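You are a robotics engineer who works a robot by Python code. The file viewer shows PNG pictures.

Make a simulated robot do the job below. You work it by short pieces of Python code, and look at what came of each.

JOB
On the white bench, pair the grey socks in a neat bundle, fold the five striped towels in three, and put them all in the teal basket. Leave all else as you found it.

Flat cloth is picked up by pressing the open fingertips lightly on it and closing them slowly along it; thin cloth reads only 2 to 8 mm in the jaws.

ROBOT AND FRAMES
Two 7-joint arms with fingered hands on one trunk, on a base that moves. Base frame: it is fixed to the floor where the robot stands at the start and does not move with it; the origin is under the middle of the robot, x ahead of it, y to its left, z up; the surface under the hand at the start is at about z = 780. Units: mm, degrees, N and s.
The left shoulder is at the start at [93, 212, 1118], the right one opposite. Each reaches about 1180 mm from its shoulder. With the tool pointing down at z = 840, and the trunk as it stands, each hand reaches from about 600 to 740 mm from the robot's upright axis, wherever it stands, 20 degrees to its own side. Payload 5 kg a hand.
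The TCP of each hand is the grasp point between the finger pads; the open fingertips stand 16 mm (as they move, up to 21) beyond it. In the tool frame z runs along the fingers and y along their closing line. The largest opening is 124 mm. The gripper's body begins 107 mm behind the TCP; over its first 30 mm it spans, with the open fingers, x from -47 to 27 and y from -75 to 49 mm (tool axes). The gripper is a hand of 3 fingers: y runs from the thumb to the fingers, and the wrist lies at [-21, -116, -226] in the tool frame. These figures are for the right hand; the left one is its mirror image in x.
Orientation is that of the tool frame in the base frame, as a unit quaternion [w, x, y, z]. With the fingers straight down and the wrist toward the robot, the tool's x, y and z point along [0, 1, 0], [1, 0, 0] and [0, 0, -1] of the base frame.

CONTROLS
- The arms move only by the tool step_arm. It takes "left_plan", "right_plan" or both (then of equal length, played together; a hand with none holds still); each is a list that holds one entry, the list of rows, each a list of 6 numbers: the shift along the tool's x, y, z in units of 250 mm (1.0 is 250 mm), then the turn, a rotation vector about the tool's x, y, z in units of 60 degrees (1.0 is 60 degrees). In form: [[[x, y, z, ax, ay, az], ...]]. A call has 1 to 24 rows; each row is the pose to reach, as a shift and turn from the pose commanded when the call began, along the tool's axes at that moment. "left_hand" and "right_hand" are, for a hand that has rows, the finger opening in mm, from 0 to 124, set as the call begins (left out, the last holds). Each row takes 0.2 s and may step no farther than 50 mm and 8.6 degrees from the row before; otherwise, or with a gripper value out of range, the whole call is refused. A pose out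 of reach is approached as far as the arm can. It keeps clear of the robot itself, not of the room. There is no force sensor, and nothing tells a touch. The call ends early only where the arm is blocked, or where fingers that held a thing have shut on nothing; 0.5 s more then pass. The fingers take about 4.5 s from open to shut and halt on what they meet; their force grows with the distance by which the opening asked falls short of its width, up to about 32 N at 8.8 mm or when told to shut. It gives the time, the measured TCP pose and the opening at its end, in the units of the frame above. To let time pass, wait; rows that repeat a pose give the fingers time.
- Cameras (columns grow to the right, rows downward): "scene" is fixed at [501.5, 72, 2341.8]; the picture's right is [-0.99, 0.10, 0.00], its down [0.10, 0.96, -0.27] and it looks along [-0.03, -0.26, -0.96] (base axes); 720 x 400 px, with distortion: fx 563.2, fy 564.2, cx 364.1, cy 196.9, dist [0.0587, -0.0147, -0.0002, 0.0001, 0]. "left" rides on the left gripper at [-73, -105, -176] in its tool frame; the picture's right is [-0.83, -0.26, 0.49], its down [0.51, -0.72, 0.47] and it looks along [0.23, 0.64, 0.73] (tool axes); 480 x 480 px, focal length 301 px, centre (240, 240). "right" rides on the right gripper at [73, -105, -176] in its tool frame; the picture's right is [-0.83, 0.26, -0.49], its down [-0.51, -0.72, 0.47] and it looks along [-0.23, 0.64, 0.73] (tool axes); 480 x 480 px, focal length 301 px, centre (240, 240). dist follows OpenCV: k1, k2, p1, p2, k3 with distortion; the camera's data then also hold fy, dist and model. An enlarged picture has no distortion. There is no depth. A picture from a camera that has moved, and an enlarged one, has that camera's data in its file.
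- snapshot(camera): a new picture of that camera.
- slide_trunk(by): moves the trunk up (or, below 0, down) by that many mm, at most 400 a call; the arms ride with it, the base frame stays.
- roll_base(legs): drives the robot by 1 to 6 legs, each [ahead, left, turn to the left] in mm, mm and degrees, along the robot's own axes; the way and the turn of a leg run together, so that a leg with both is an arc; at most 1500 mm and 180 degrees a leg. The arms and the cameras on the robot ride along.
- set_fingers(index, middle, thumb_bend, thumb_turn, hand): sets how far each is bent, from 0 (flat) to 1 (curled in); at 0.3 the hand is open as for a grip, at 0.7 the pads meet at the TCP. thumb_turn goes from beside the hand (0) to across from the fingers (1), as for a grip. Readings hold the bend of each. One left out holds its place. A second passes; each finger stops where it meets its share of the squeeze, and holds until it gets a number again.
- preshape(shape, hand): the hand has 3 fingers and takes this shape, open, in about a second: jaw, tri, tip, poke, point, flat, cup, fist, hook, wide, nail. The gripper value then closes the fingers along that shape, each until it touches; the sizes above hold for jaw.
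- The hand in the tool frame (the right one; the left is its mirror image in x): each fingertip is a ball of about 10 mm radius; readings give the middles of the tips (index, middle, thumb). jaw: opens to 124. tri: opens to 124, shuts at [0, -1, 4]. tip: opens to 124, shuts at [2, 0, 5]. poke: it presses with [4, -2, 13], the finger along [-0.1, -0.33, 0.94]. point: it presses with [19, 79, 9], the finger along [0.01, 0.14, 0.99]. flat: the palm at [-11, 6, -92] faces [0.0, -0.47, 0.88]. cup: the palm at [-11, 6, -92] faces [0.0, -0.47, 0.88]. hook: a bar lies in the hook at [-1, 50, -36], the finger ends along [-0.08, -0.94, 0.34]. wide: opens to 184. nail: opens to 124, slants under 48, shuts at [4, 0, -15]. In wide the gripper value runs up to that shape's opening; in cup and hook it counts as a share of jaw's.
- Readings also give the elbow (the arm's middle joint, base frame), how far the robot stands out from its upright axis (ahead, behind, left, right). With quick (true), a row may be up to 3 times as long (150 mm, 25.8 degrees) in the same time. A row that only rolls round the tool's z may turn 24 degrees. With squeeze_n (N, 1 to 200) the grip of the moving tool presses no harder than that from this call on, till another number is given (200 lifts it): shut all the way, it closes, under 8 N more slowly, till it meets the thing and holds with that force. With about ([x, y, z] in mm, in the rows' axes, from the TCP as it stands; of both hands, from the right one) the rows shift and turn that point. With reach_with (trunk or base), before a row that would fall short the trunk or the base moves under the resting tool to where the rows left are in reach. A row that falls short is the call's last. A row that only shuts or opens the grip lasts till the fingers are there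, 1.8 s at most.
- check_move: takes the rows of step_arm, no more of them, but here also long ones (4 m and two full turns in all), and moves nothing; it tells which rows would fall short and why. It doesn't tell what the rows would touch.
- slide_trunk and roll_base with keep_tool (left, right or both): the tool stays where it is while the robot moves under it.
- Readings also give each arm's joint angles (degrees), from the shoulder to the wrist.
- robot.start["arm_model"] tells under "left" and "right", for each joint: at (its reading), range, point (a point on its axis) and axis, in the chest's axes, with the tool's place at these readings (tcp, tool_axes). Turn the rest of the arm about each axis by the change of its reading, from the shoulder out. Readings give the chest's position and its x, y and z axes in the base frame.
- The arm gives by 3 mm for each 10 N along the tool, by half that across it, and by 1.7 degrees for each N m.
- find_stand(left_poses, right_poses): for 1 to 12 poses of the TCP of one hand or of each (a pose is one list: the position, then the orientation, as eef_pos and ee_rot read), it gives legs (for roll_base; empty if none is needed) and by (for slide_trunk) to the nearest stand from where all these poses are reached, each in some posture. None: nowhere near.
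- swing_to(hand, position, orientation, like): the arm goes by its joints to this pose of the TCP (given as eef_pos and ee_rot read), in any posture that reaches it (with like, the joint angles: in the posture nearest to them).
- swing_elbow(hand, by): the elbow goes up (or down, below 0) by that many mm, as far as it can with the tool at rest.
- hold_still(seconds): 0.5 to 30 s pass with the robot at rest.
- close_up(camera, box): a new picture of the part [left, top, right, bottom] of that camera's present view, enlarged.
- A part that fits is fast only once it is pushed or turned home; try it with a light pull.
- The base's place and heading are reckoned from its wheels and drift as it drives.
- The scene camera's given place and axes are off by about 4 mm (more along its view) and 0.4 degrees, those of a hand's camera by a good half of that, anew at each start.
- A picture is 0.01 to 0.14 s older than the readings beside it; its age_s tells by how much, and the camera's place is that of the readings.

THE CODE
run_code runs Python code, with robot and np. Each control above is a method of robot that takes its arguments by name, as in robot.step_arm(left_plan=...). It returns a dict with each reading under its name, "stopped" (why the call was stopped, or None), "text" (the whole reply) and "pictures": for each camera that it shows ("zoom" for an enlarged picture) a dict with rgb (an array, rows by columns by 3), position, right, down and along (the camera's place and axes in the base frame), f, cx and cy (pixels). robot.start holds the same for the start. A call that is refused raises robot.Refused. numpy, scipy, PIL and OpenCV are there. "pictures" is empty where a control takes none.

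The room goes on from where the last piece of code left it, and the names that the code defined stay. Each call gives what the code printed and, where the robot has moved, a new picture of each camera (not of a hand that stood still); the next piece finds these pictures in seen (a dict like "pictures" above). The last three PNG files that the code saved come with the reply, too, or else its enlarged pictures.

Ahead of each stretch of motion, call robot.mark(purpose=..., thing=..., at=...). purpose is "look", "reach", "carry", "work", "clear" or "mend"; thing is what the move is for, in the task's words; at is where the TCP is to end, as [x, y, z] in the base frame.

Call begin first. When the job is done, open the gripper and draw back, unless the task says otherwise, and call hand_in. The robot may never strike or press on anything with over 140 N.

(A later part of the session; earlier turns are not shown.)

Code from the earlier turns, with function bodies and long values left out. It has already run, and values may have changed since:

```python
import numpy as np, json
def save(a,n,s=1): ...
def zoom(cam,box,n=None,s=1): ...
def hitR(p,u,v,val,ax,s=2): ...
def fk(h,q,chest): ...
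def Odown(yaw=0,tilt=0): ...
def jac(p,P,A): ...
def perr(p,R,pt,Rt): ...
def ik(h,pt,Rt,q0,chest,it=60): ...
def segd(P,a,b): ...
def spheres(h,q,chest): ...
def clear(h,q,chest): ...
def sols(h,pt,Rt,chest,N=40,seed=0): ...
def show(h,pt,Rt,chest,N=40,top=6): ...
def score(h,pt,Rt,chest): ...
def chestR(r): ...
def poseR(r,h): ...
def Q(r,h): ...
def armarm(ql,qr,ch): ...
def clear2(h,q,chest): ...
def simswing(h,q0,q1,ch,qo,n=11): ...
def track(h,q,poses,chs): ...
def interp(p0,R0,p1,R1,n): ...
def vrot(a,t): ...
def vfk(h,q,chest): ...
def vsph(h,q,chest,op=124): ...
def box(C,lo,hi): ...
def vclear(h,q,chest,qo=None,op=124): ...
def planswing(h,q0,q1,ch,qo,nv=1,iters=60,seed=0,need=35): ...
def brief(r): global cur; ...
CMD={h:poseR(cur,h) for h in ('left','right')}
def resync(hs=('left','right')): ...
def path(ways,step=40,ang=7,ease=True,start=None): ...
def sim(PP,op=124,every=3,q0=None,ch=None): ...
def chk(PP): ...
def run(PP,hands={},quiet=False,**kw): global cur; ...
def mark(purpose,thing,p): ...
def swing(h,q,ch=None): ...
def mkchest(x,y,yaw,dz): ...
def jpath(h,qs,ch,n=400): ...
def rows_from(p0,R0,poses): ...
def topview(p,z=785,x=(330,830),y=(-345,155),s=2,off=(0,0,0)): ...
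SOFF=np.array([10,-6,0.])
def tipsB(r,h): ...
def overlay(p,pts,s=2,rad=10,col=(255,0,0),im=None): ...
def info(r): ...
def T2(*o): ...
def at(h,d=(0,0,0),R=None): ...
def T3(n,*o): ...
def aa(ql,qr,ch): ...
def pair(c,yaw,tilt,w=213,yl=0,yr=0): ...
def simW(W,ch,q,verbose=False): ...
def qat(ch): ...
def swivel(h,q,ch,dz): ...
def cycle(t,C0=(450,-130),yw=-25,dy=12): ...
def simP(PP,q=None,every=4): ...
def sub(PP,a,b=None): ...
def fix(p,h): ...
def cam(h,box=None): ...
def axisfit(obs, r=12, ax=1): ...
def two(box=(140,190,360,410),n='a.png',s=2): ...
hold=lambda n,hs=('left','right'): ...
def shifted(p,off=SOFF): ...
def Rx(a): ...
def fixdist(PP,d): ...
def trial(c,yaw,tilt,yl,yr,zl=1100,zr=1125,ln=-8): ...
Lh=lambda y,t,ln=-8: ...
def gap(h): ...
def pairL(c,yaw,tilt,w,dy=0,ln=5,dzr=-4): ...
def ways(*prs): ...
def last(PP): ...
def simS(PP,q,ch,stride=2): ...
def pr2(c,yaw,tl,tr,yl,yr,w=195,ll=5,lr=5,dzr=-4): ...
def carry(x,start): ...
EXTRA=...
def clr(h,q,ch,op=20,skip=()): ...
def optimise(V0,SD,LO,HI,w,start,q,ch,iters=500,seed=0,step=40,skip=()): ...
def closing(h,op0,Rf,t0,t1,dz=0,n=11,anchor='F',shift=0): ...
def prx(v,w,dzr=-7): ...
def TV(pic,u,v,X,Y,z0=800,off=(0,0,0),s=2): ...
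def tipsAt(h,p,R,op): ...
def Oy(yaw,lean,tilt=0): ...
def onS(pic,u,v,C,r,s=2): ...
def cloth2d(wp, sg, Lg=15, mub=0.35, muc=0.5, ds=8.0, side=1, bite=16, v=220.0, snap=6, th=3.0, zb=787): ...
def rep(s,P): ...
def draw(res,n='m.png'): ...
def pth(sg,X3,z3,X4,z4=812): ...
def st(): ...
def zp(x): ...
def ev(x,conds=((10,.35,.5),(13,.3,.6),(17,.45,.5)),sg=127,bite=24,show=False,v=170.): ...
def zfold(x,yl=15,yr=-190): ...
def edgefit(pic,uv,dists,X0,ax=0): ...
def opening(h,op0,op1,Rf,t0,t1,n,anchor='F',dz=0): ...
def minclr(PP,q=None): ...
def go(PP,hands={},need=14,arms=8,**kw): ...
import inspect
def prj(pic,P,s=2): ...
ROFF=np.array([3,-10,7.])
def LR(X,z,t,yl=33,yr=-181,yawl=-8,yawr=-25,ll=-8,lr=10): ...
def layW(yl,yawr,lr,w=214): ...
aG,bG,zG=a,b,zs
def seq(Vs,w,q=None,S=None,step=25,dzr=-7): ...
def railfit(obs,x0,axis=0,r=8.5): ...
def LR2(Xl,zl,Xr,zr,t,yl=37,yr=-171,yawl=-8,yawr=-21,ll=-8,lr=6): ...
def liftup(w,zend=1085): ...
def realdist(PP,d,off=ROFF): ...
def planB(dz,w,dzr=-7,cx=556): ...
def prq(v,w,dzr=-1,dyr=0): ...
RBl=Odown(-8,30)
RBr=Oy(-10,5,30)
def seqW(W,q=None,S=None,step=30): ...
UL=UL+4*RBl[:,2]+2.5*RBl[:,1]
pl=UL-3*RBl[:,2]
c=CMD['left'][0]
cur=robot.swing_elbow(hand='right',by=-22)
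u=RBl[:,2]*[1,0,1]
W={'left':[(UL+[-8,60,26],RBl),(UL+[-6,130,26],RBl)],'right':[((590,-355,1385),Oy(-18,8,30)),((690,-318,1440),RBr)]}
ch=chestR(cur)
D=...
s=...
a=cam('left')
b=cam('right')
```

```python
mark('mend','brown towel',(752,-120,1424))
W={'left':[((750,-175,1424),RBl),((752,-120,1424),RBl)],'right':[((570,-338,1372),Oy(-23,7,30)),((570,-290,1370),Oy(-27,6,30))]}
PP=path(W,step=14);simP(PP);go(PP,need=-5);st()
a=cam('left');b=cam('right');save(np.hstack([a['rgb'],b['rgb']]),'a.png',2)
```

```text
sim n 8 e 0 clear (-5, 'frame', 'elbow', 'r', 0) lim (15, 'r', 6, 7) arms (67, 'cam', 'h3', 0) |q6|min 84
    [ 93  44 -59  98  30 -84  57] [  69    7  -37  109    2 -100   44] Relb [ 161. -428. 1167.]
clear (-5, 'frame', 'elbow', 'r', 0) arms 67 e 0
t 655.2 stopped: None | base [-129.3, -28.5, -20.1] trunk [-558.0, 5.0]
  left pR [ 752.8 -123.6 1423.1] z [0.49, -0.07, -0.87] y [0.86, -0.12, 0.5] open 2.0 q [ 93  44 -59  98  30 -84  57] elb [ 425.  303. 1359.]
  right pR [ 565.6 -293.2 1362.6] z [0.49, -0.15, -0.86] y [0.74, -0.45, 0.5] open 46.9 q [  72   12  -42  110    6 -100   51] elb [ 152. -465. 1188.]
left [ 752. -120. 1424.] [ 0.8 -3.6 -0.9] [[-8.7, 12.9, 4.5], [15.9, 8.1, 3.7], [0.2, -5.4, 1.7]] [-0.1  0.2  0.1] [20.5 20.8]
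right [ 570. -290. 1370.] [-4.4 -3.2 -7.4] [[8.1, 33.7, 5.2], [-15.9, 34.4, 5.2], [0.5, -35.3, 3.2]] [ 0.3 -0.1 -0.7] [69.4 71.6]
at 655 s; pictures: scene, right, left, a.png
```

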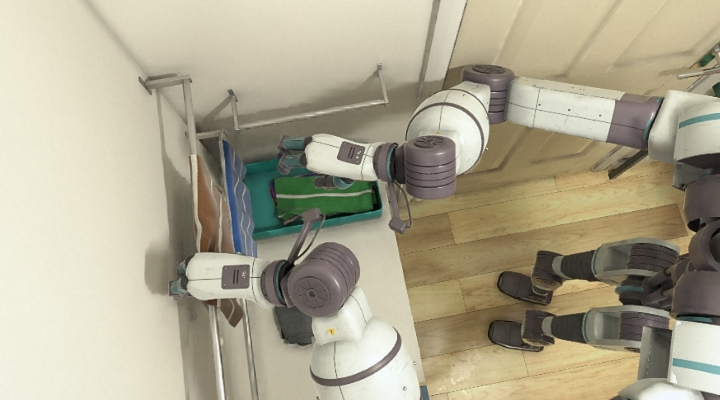

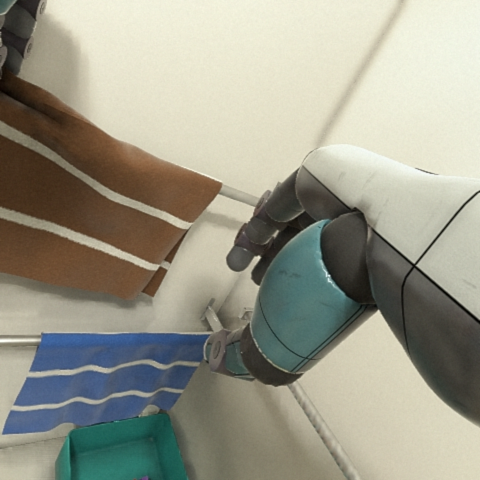

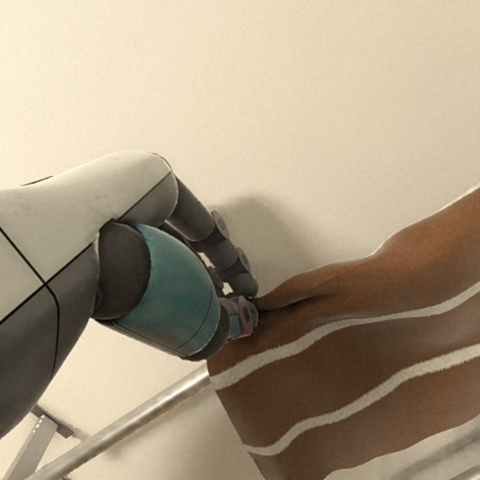

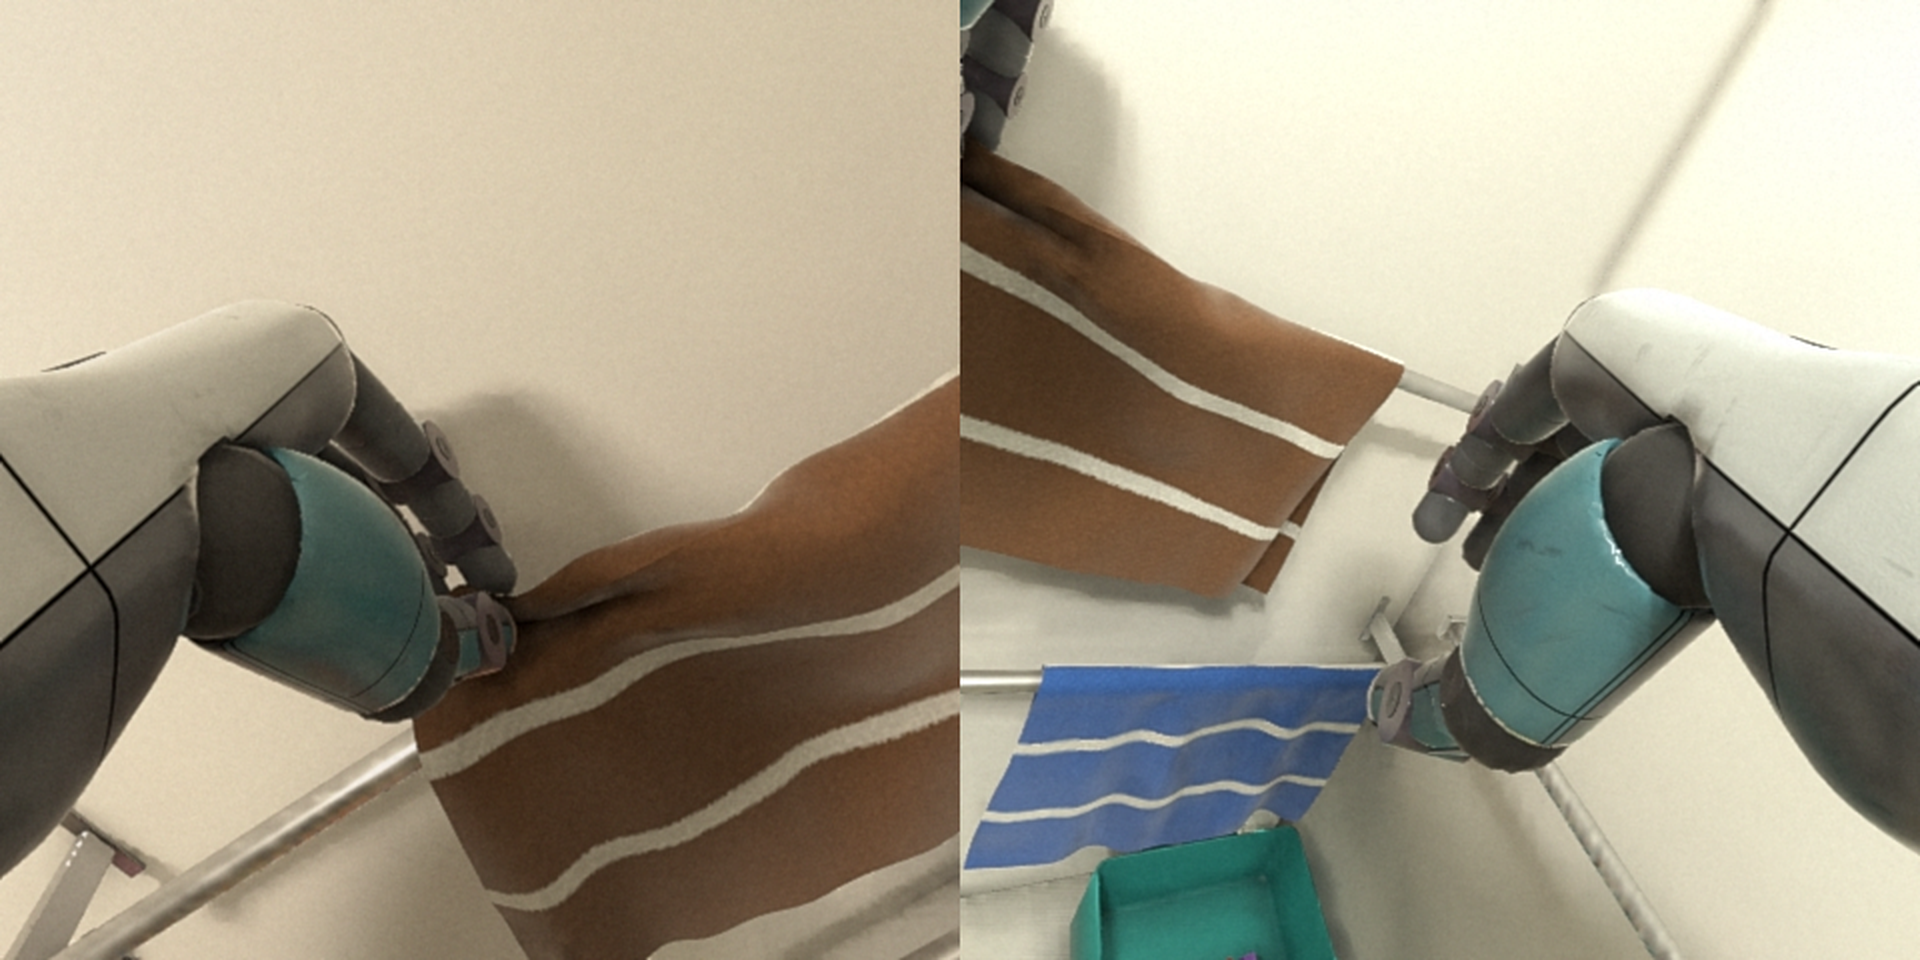

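```python
mark('mend','brown towel',CMD['right'][0])
cur=robot.swing_elbow(hand='right',by=-50);print(cur['text'][-300:]);brief(cur);st()
```

```text
]
right_elbow: [194.9, -386.9, 1141.0]
trunk travel left (down, up): [-558.0, 5.0]
robot x, y, heading: [-129.4, -28.4, -20.1]
stands out: [890.0, 260.0, 620.0, 310.0]
chest position: [-140.6, -25.9, 1377.0]
chest axes: [[0.9297, -0.3399, -0.1418], [0.3434, 0.9392, 0.0003], [0.1331, -0.049, 0.9899]]
t 656.5 stopped: None | base [-129.4, -28.4, -20.1] trunk [-558.0, 5.0]
  left pR [ 752.5 -123.6 1423.6] z [0.49, -0.07, -0.87] y [0.86, -0.12, 0.5] open 2.0 q [ 93  44 -59  98  30 -84  57] elb [ 425.  303. 1359.]
  right pR [ 565.6 -293.2 1362.6] z [0.48, -0.15, -0.86] y [0.74, -0.45, 0.49] open 46.9 q [  65    4  -33  110   -2 -100   40] elb [ 164. -401. 1141.]
left [ 752. -120. 1424.] [ 0.5 -3.6 -0.4] [[-8.7, 12.9, 4.5], [15.9, 8.1, 3.7], [0.2, -5.4, 1.7]] [-0.1  0.2  0.1] [20.5 20.8]
right [ 570. -290. 1370.] [-4.4 -3.2 -7.4] [[8.1, 33.7, 5.2], [-15.9, 34.4, 5.2], [0.5, -35.3, 3.2]] [ 0.4  0.  -0.7] [69.4 71.6]
at 657 s; pictures: scene
```

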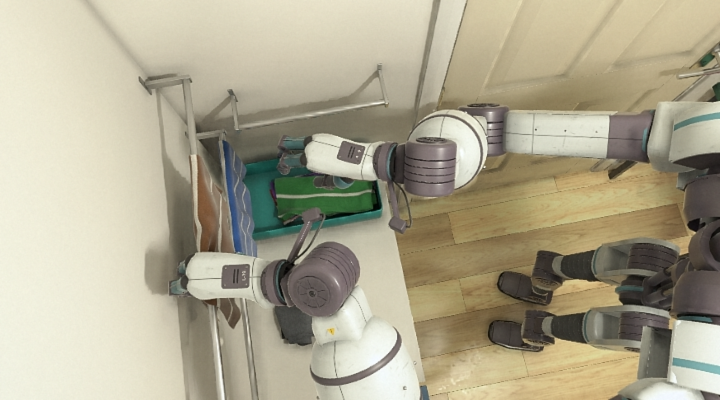

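```python
for h,o in (('left',(0.3,0,0.7)),('right',(-0.8,1.5,0))):
    p,R=poseR(cur,h);CMD[h]=(p-np.array(o),R)
ch=chestR(cur)
def psi(q,h='right'):
    p,R,P,A=fk(h,np.array(q,float),ch);s,e,w_=P[1],P[3],P[5];n=(w_-s)/np.linalg.norm(w_-s);v=e-s-n*((e-s)@n);d=np.array([0,0,-1.])+n*n[2];return np.degrees(np.arctan2(np.cross(d,v)@n,d@v))
print(psi([72,12,-42,110,6,-100,51]),psi(Q(cur,'right')))
for P_,R_ in (((744,-200,1386),Oy(-14,5,30)),((744,-170,1386),Oy(-14,5,30)),((686,-170,1410),Oy(-14,5,30)),((640,-220,1400),Oy(-22,5,30)),((744,-200,1386),Oy(-20,0,30))):
    q,e=ik('right',np.array(P_,float),R_,Q(cur,'right'),ch,80);print(P_)
    for dz in (0,30,60,90,120):
        q2=swivel('right',q,ch,dz);print('   ',np.round(q2).astype(int),'psi',round(psi(q2)),np.round(fk('right',q2,ch)[2][3]),clr('right',q2,ch,skip=('wallX',)))
```

```text
-43.16326797648581 -30.005992407410304
(744, -200, 1386)
    [ 77  -7 -35  79   5 -78  35] psi -31 [ 231. -330. 1230.] (65, 'railU', 'h3')
    [ 81  -2 -44  79  12 -77  43] psi -42 [ 227. -372. 1260.] (65, 'railU', 'h3')
    [ 86   3 -53  79  18 -75  50] psi -53 [ 221. -406. 1297.] (52, 'frame', 'elbow')
    [ 90   5 -58  79  22 -73  54] psi -60 [ 217. -423. 1322.] (35, 'frame', 'elbow')
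    [ 94   7 -66  79  27 -71  60] psi -68 [ 211. -441. 1357.] (17, 'frame', 'elbow')
(744, -170, 1386)
    [ 77  -9 -37  78   3 -79  37] psi -31 [ 235. -313. 1232.] (65, 'railU', 'h3')
    [ 82  -4 -45  78  10 -78  44] psi -43 [ 233. -355. 1263.] (65, 'railU', 'h3')
    [ 87   0 -54  78  17 -76  52] psi -54 [ 229. -389. 1300.] (65, 'railU', 'h3')
    [ 90   3 -59  78  21 -75  56] psi -60 [ 225. -406. 1325.] (52, 'frame', 'elbow')
    [ 95   5 -67  78  26 -72  61] psi -69 [ 220. -424. 1361.] (34, 'frame', 'elbow')
(686, -170, 1410)
    [ 76  -7 -36  89   4 -87  36] psi -31 [ 228. -328. 1220.] (105, 'railG', 'elbow')
    [ 80  -2 -44  89  11 -86  44] psi -42 [ 224. -373. 1252.] (81, 'railG', 'elbow')
    [ 85   2 -50  89  17 -84  50] psi -51 [ 219. -404. 1284.] (54, 'frame', 'elbow')
    [ 89   6 -57  89  22 -82  56] psi -59 [ 213. -431. 1319.] (27, 'frame', 'elbow')
    [ 93   8 -62  89  25 -81  60] psi -66 [ 207. -446. 1347.] (12, 'frame', 'elbow')
(640, -220, 1400)
    [ 73  -4 -36  97  -1 -95  39] psi -31 [ 211. -353. 1195.] (97, 'railG', 'fore360')
    [ 77   2 -43  97   6 -94  47] psi -42 [ 206. -400. 1229.] (58, 'frame', 'elbow')
    [ 82   6 -49  97  12 -93  53] psi -50 [ 200. -433. 1261.] (25, 'frame', 'elbow')
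    [ 85   9 -54  97  16 -92  58] psi -56 [ 195. -454. 1287.] (4, 'frame', 'elbow')
    [ 89  12 -58  97  20 -91  63] psi -62 [ 189. -471. 1315.] (-13, 'frame', 'elbow')
(744, -200, 1386)
    [ 79  -9 -39  77  -1 -82  37] psi -34 [ 238. -319. 1245.] (65, 'railU', 'h3')
    [ 83  -4 -47  77   6 -82  45] psi -45 [ 235. -358. 1276.] (65, 'railU', 'h3')
    [ 87   0 -54  77  12 -81  50] psi -54 [ 232. -384. 1305.] (65, 'railU', 'h3')
    [ 92   2 -61  77  18 -79  56] psi -63 [ 227. -405. 1338.] (53, 'frame', 'elbow')
    [ 96   5 -68  77  24 -77  61] psi -72 [ 222. -420. 1373.] (38, 'frame', 'elbow')
at 657 s; pictures: none, as the robot has not moved
```

```python
mark('carry','brown towel',(722,-45,1422))
W={'left':[((726,-95,1423),RBl),((722,-45,1422),RBl)],'right':[((590,-255,1378),Oy(-26,5,30)),((625,-215,1400),Oy(-23,5,30))]}
PP=path(W,step=18);simP(PP);go(PP);st();print(psi(Q(cur,'right')))
a=cam('left');b=cam('right');save(np.hstack([a['rgb'],b['rgb']]),'a.png',2)
```

```text
sim n 8 e 0 clear (34, 'wallX', 'kn', 'l', 0) lim (15, 'r', 6, 0) arms (8, 'cam', 'cam', 7) |q6|min 84
    [ 91  54 -57 107  34 -84  57] [ 72  -4 -36  99  -2 -97  40] Relb [ 210. -351. 1191.]
clear (34, 'wallX', 'kn', 'l', 0) arms 8 e 0
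t 659.4 stopped: None | base [-129.4, -28.4, -20.1] trunk [-558.0, 5.0]
  left pR [ 722.5  -44.6 1422.6] z [0.5, -0.06, -0.87] y [0.86, -0.13, 0.5] open 2.0 q [ 91  54 -56 107  34 -84  56] elb [ 395.  380. 1354.]
  right pR [ 624.9 -212.4 1400.3] z [0.49, -0.13, -0.86] y [0.78, -0.38, 0.49] open 46.9 q [ 83   8 -52  99  13 -96  57] elb [ 199. -442. 1273.]
left [ 722.  -45. 1422.] [0.5 0.4 0.6] [[-8.7, 12.9, 4.5], [15.9, 8.1, 3.7], [0.2, -5.4, 1.7]] [ 0.5 -0.1 -0.2] [20.5 20.8]
right [ 625. -215. 1400.] [-0.1  2.6  0.3] [[8.1, 33.7, 5.2], [-15.9, 34.4, 5.2], [0.5, -35.3, 3.2]] [ 0.1  0.2 -0.3] [69.4 71.6]
-53.37370828993129
at 659 s; pictures: scene, right, left, a.png
```

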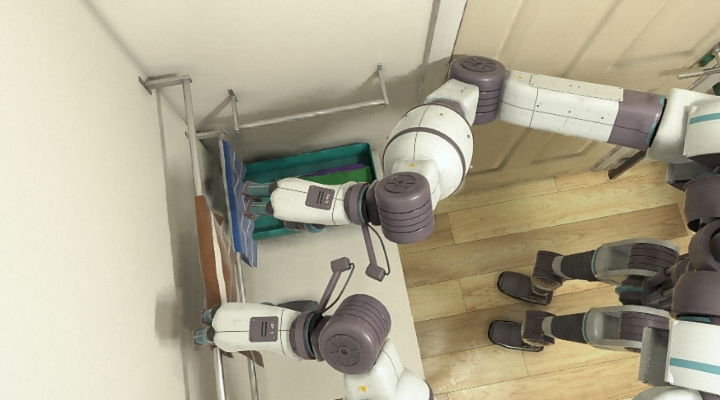

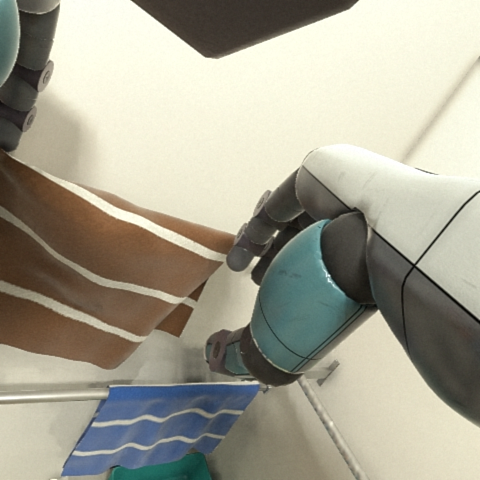

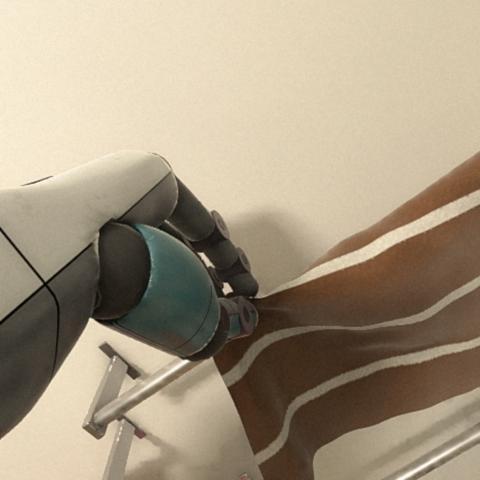

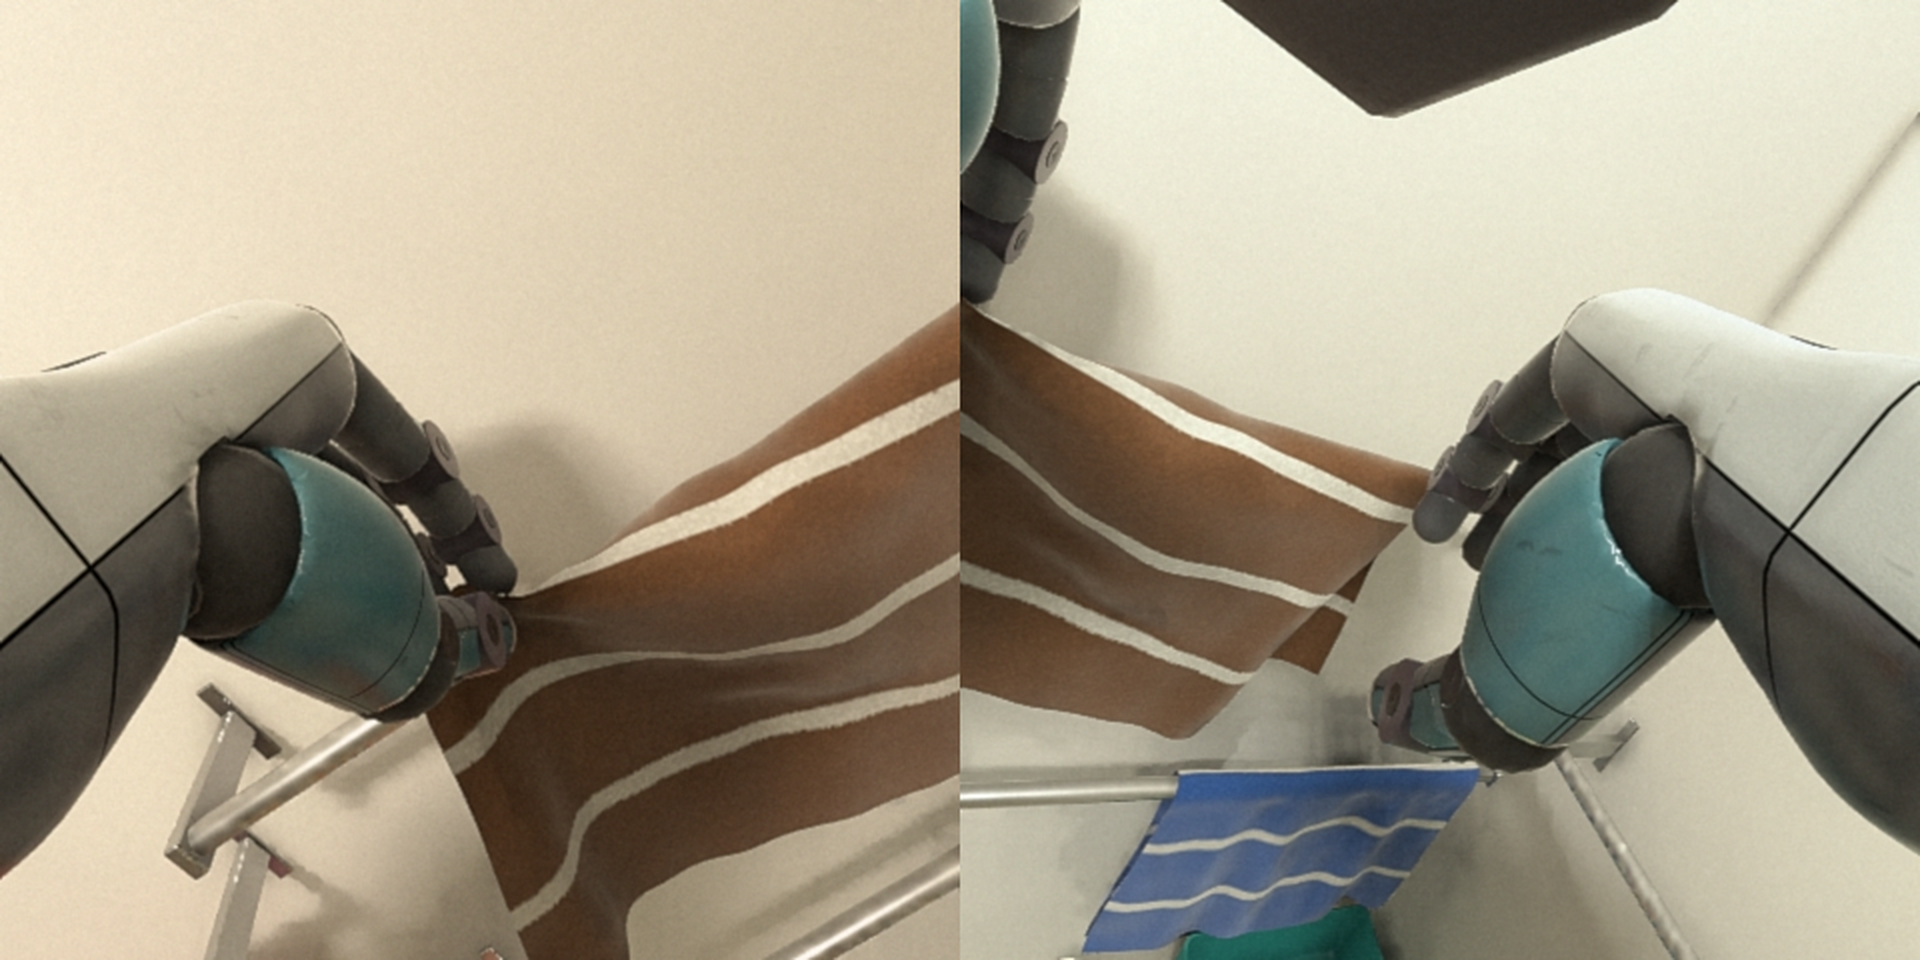

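```python
def worst(PP,q=None,zoff=-40):
    """right-elbow clearance if the arm lifts its elbow up to TCP z+zoff"""
    ch=chestR(cur);q=Q(cur,'right') if q is None else q;out=[]
    for p,R in PP['right']:
        q,e=ik('right',p,R,q,ch,30);z=fk('right',q,ch)[2][3][2];m=clr('right',q,ch,skip=('wallX','blue','brown'))[0]
        if z<p[2]+zoff:
            for f in (.5,1): m=min(m,clr('right',swivel('right',q,ch,(p[2]+zoff-z)*f),ch,skip=('wallX','blue','brown'))[0])
        out.append(m)
    return out
for uv in [(445,515),(370,490),(290,450)]: print(np.round(hitR(b,*uv,738,0)))
RBr=Oy(-20,2,30);RBl2=Odown(-12,30)
for P_ in ((690,-160,1425),(700,-150,1425),(744,-160,1386),(735,-160,1480)):
    print(P_,worst({'right':[(np.array(P_,float),RBr)]}))
W={'left':[((708,-10,1421),RBl2),((706,42,1420),RBl2)],'right':[((660,-185,1412),Oy(-23,3,30)),((700,-158,1428),RBr)]}
PP=path(W,step=20);simP(PP);print(worst(PP))
```

```text
[ 738. -261. 1368.]
[ 738. -212. 1371.]
[ 738. -166. 1380.]
Traceback (most recent call last):
  File "code294", line 13, in <module>
    print(P_,worst({'right':[(np.array(P_,float),RBr)]}))
             ~~~~~^^^^^^^^^^^^^^^^^^^^^^^^^^^^^^^^^^^^^^
  File "code294", line 5, in worst
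    q,e=ik('right',p,R,q,ch,30);z=fk('right',q,ch)[2][3][2];m=clr('right',q,ch,skip=('wallX','blue','brown'))[0]
                                                              ~~~^^^^^^^^^^^^^^^^^^^^^^^^^^^^^^^^^^^^^^^^^^^^
  File "code124", line 5, in clr
    b=clr0(h,q,ch,op,[s for s in skip if s not in EXTRA]);C,r,n,p=vsph(h,q[None],ch,None);C=C[0]
  File "code57", line 12, in clr
    for k in skip: D.pop(k)
                   ~~~~~^^^
KeyError: 'brown'
at 659 s; pictures: none, as the robot has not moved
```

```python
def worst(PP,q=None,zoff=-40):
    ch=chestR(cur);q=Q(cur,'right') if q is None else q;out=[];sk=('wallX',)+tuple(EXTRA)
    for p,R in PP['right']:
        q,e=ik('right',p,R,q,ch,30);z=fk('right',q,ch)[2][3][2];m=clr('right',q,ch,skip=sk)[0]
        if z<p[2]+zoff:
            for f in (.5,1): m=min(m,clr('right',swivel('right',q,ch,(p[2]+zoff-z)*f),ch,skip=sk)[0])
        out.append(m)
    return out
for P_ in ((690,-160,1425),(700,-150,1425),(744,-160,1386),(735,-160,1480)):
    print(P_,worst({'right':[(np.array(P_,float),RBr)]}))
W={'left':[((708,-10,1421),RBl2),((706,42,1420),RBl2)],'right':[((660,-185,1412),Oy(-23,3,30)),((700,-158,1428),RBr)]}
PP=path(W,step=20);simP(PP);print(worst(PP))
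```

```text
(690, -160, 1425) [33]
(700, -150, 1425) [45]
(744, -160, 1386) [65]
(735, -160, 1480) [68]
sim n 7 e 0 clear (19, 'frame', 'elbow', 'r', 0) lim (20, 'r', 6, 0) arms (-35, 'cam', 'cam', 2) |q6|min 76
    [ 87  66 -53 112  42 -76  52] [ 89  -1 -53  83  14 -89  53] Relb [ 236. -378. 1322.]
[-30, -18, -3, 14, 27, 36, 40]
at 659 s; pictures: none, as the robot has not moved
```

```python
mark('carry','brown towel',(706,42,1420))
go(path({'left':[((708,-15,1421),RBl2),((706,42,1420),RBl2)]},step=15),need=10);st()
a=cam('left');b=cam('right');save(np.hstack([a['rgb'],b['rgb']]),'a.png',2);zs=zoom('scene',[150,200,290,400],'b.png',2)
```

```text
clear (62, 'wallX', 'kn', 'l', 0) arms -1 e 0
Traceback (most recent call last):
  File "code296", line 2, in <module>
    go(path({'left':[((708,-15,1421),RBl2),((706,42,1420),RBl2)]},step=15),need=10);st()
    ~~^^^^^^^^^^^^^^^^^^^^^^^^^^^^^^^^^^^^^^^^^^^^^^^^^^^^^^^^^^^^^^^^^^^^^^^^^^^^^
  File "code214", line 13, in go
    if w[0]<need or wa<arms or we>3: raise RuntimeError('too tight, not moved')
                                     ^^^^^^^^^^^^^^^^^^^^^^^^^^^^^^^^^^^^^^^^^^
RuntimeError: too tight, not moved
at 659 s; pictures: none, as the robot has not moved
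```

```python
PP=path({'left':[((720,-22,1422),Odown(-12,30)),((707,5,1421),RBl2),((705,42,1420),RBl2)]},step=15)
go(PP,need=10,arms=6);st()
a=cam('left');b=cam('right');save(np.hstack([a['rgb'],b['rgb']]),'a.png',2);zs=zoom('scene',[150,200,290,400],'b.png',2)
```

```text
clear (60, 'wallX', 'kn', 'l', 0) arms 6 e 0
t 661.9 stopped: None | base [-129.4, -28.4, -20.1] trunk [-558.0, 5.0]
  left pR [ 705.1   42.6 1421.1] z [0.49, -0.1, -0.87] y [0.85, -0.19, 0.5] open 2.0 q [ 87  66 -53 112  42 -76  52] elb [ 340.  467. 1355.]
  right pR [ 625.2 -212.2 1399.8] z [0.49, -0.13, -0.86] y [0.78, -0.38, 0.49] open 46.9 q [ 83   8 -52  99  13 -96  57] elb [ 198. -442. 1273.]
left [ 705.   42. 1420.] [0.1 0.6 1.1] [[-8.7, 12.9, 4.5], [15.9, 8.1, 3.7], [0.2, -5.4, 1.7]] [ 0.1 -0.  -0.3] [20.5 20.8]
right [ 625. -215. 1400.] [ 0.2  2.8 -0.2] [[8.1, 33.7, 5.2], [-15.9, 34.4, 5.2], [0.5, -35.3, 3.2]] [ 0.1  0.2 -0.3] [69.4 71.6]
at 663 s; pictures: scene, left, a.png, b.png
```

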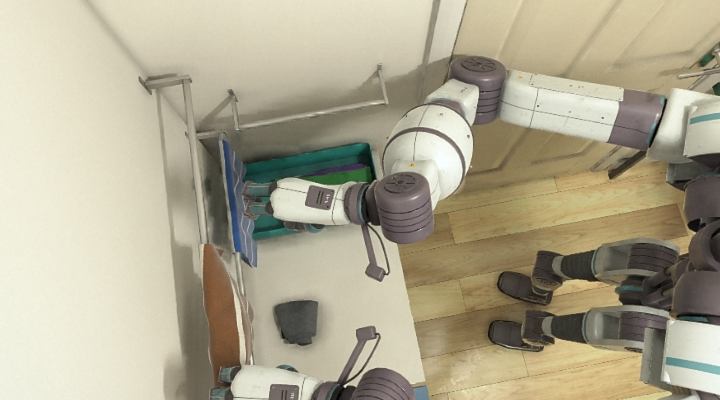

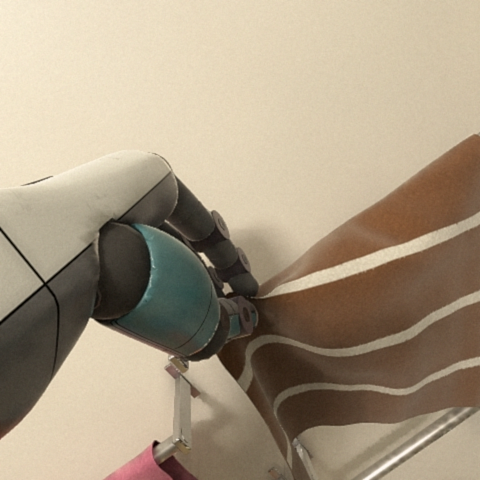

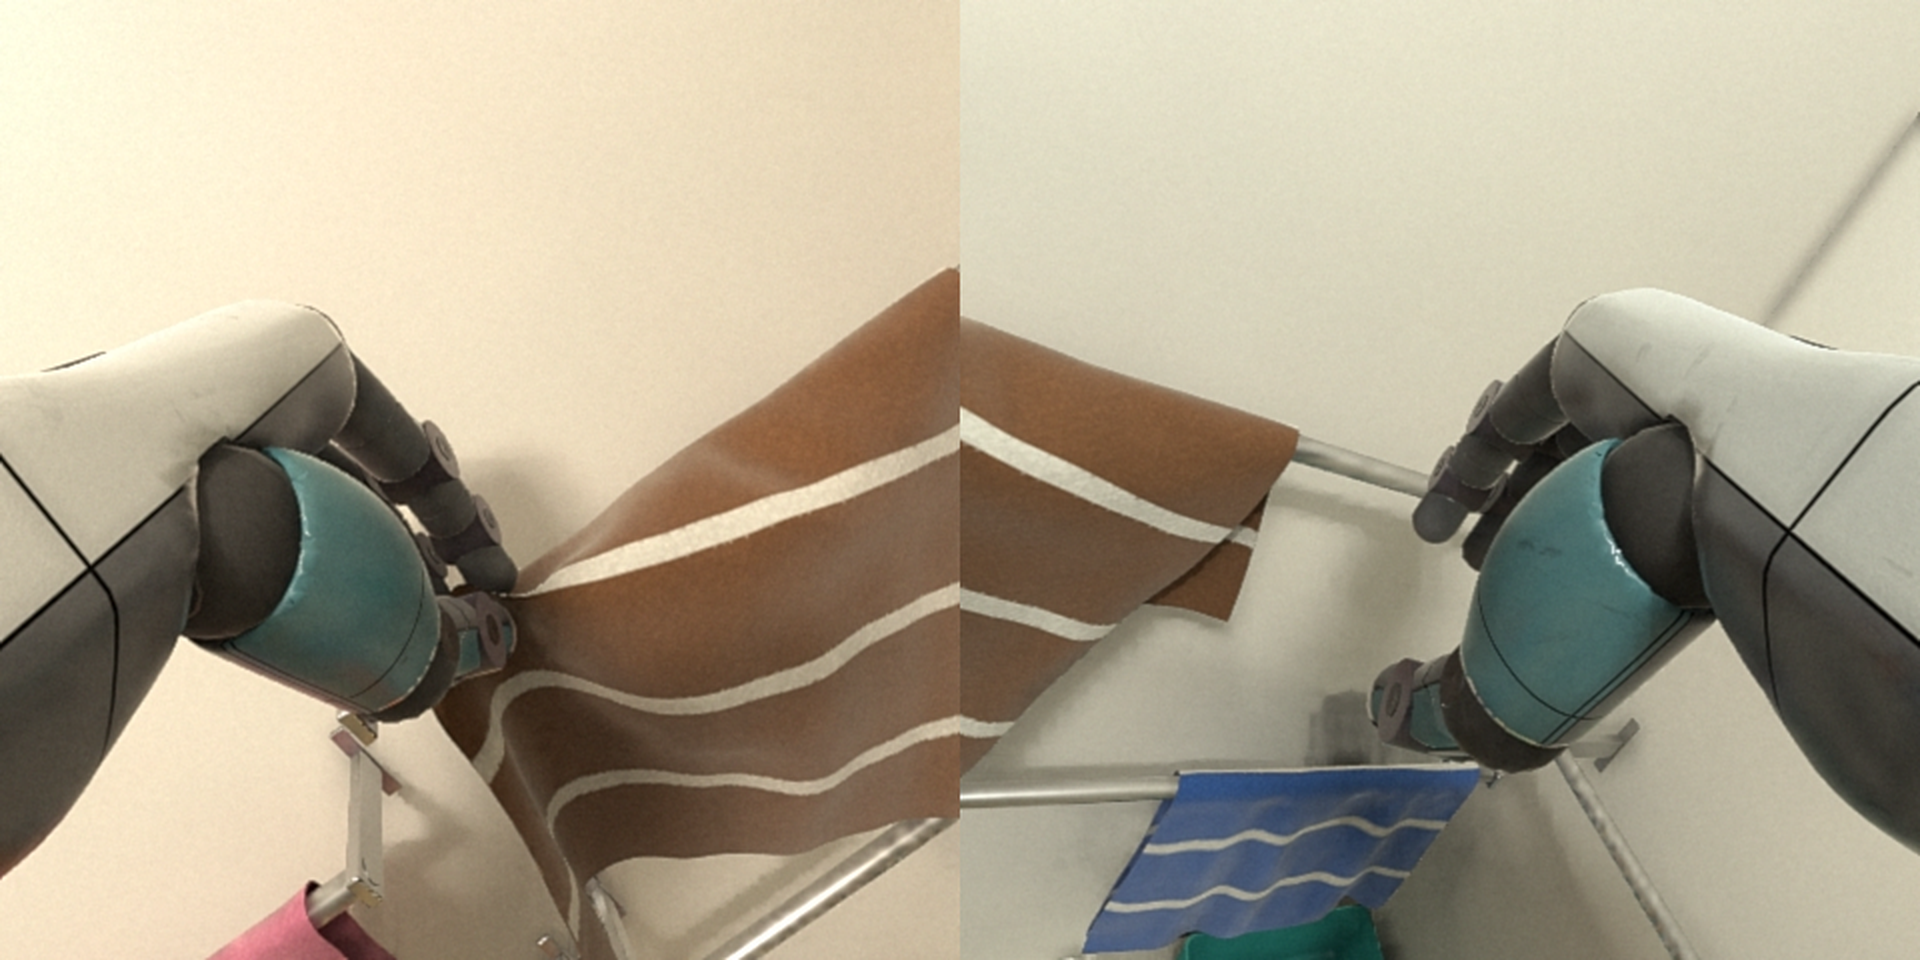

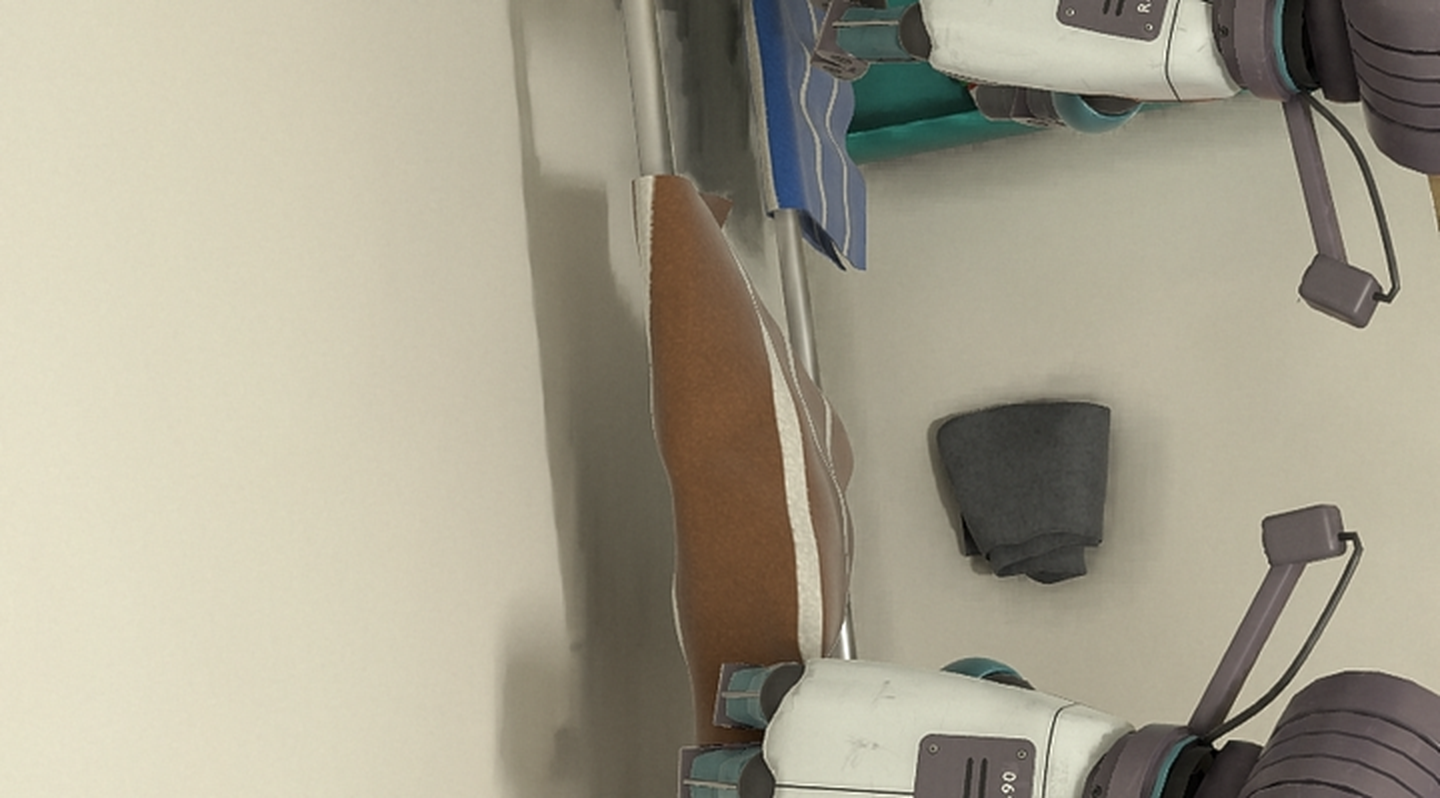

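```python
ur=railfit([(b,350,452,0),(b,450,482,0),(b,335,428),(b,250,403),(bG,0,0,0)][:4]+[],[746,1386],axis=1) if False else None
for uv in [(338,432),(338,450),(400,467),(250,403)]: print(uv,np.round(hitR(b,*uv,746,0),1))
zz=shifted(zs,np.array(SOFF)-ROFF)
T3('edge top',(b,337,430),(zz,662,177))
ur=railfit([(b,350,452,0),(b,450,482,0),(zz,645,60,0),(zz,654,150,0)],[746,1386],axis=1)
zl=shifted(zs);railfit([(zl,645,60,0),(zl,654,150,0),(a,700,437),(a,900,303)],[745,1396],axis=1)
```

```text
(338, 432) [ 746.  -186.6 1392.6]
(338, 450) [ 746.  -190.6 1383.4]
(400, 467) [ 746.  -225.5 1384.1]
(250, 403) [ 746.  -143.9 1393.3]
edge top       [ 743.2 -184.1 1394.6] [0.6, 0.6]
[ 748.2 1383.1] [ 0.1 -0.1 -0.1  0.1]
[ 751.1 1390.8] [-0.1  0.1  1.2 -1.2]
at 663 s; pictures: none, as the robot has not moved
```

```python
RBr=Oy(-16,2,28);UR=np.array([747,-147,1384.]);pr=UR-3*RBr[:,2]
PR=[(np.array([630,-190,1397.]),Oy(-23,4,30)),(np.array([645,-165,1398.]),Oy(-22,3,30)),(np.array([670,-152,1408.]),Oy(-20,3,29)),(np.array([695,-148,1418.]),Oy(-18,2,28)),(np.array([716,-145,1418.]),RBr),(pr-24*RBr[:,2],RBr)]
PL=[(np.array([705-7*f,42+13*f,1420.]),RBl2) for f in (.2,.5,.8,1,1,1)]
PP={'left':PL,'right':PR};simP(PP);print(worst(PP))
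mark('reach','brown towel',pr)
go({h:PP[h][:3] for h in PP},need=10);assert clr('right',Q(cur,'right'),chestR(cur))[0]>15
go({h:PP[h][3:] for h in PP},need=10);st()
a=cam('left');b=cam('right');save(np.hstack([a['rgb'],b['rgb']]),'a.png',2);zs=zoom('scene',[150,200,290,400],'b.png',2)
```

```text
sim n 6 e 0 clear (32, 'frame', 'elbow', 'r', 0) lim (19, 'r', 6, 0) arms (6, 'cam', 'cam', 2) |q6|min 75
    [ 87  68 -52 114  43 -75  52] [ 89  -3 -53  76  16 -82  50] Relb [ 242. -361. 1322.]
[-16, 9, 26, 45, 53, 67]
clear (32, 'frame', 'elbow', 'r', 0) arms 6 e 0
Traceback (most recent call last):
  File "code299", line 6, in <module>
    go({h:PP[h][:3] for h in PP},need=10);assert clr('right',Q(cur,'right'),chestR(cur))[0]>15
    ~~^^^^^^^^^^^^^^^^^^^^^^^^^^^^^^^^^^^
  File "code214", line 13, in go
    if w[0]<need or wa<arms or we>3: raise RuntimeError('too tight, not moved')
                                     ^^^^^^^^^^^^^^^^^^^^^^^^^^^^^^^^^^^^^^^^^^
RuntimeError: too tight, not moved
at 663 s; pictures: none, as the robot has not moved
```

```python
RBl2=Odown(-16,30)
PP['left']=[(p,Odown(y,30)) for (p,R),y in zip(PL,(-13.5,-15,-16,-16,-16,-16))];simP(PP)
go({h:PP[h][:3] for h in PP},need=10);assert clr('right',Q(cur,'right'),chestR(cur))[0]>15
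go({h:PP[h][3:] for h in PP},need=10);st()
a=cam('left');b=cam('right');save(np.hstack([a['rgb'],b['rgb']]),'a.png',2);zs=zoom('scene',[150,200,290,400],'b.png',2)
```

```text
sim n 6 e 0 clear (32, 'frame', 'elbow', 'r', 0) lim (19, 'r', 6, 0) arms (18, 'cam', 'cam', 1) |q6|min 71
    [ 86  69 -52 113  47 -71  49] [ 89  -3 -53  76  16 -82  50] Relb [ 242. -361. 1322.]
clear (32, 'frame', 'elbow', 'r', 0) arms 18 e 0
t 665.7 stopped: None | base [-129.4, -28.4, -20.1] trunk [-558.0, 5.0]
  left pR [ 701.    53.6 1420.7] z [0.48, -0.13, -0.87] y [0.83, -0.24, 0.5] open 2.0 q [ 86  69 -52 113  46 -71  49] elb [ 326.  485. 1356.]
  right pR [ 670.1 -149.8 1407.7] z [0.47, -0.12, -0.87] y [0.81, -0.33, 0.48] open 46.9 q [ 87   0 -54  89  14 -92  55] elb [ 229. -387. 1300.]
clear (47, 'wallX', 'kn', 'r', 2) arms 32 e 0
t 667.5 stopped: None | base [-129.4, -28.4, -20.1] trunk [-558.0, 5.0]
  left pR [ 699.2   55.3 1421.3] z [0.48, -0.13, -0.87] y [0.83, -0.24, 0.5] open 2.0 q [ 86  69 -52 113  46 -71  49] elb [ 324.  486. 1357.]
  right pR [ 734.9 -143.3 1408.1] z [0.46, -0.1, -0.88] y [0.84, -0.27, 0.47] open 46.9 q [ 92  -1 -58  76  20 -81  54] elb [ 238. -375. 1345.]
left [ 698.   55. 1420.] [1.2 0.3 1.3] [[-8.7, 12.9, 4.5], [15.9, 8.1, 3.7], [0.2, -5.4, 1.7]] [ 0.2 -0.   0.2] [20.5 20.8]
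right [ 734.6 -144.3 1407.8] [0.3 1.  0.3] [[8.1, 33.7, 5.2], [-15.9, 34.4, 5.2], [0.5, -35.3, 3.2]] [ 0.2 -0.1 -0.3] [69.4 71.6]
at 668 s; pictures: scene, right, left, a.png, b.png
```

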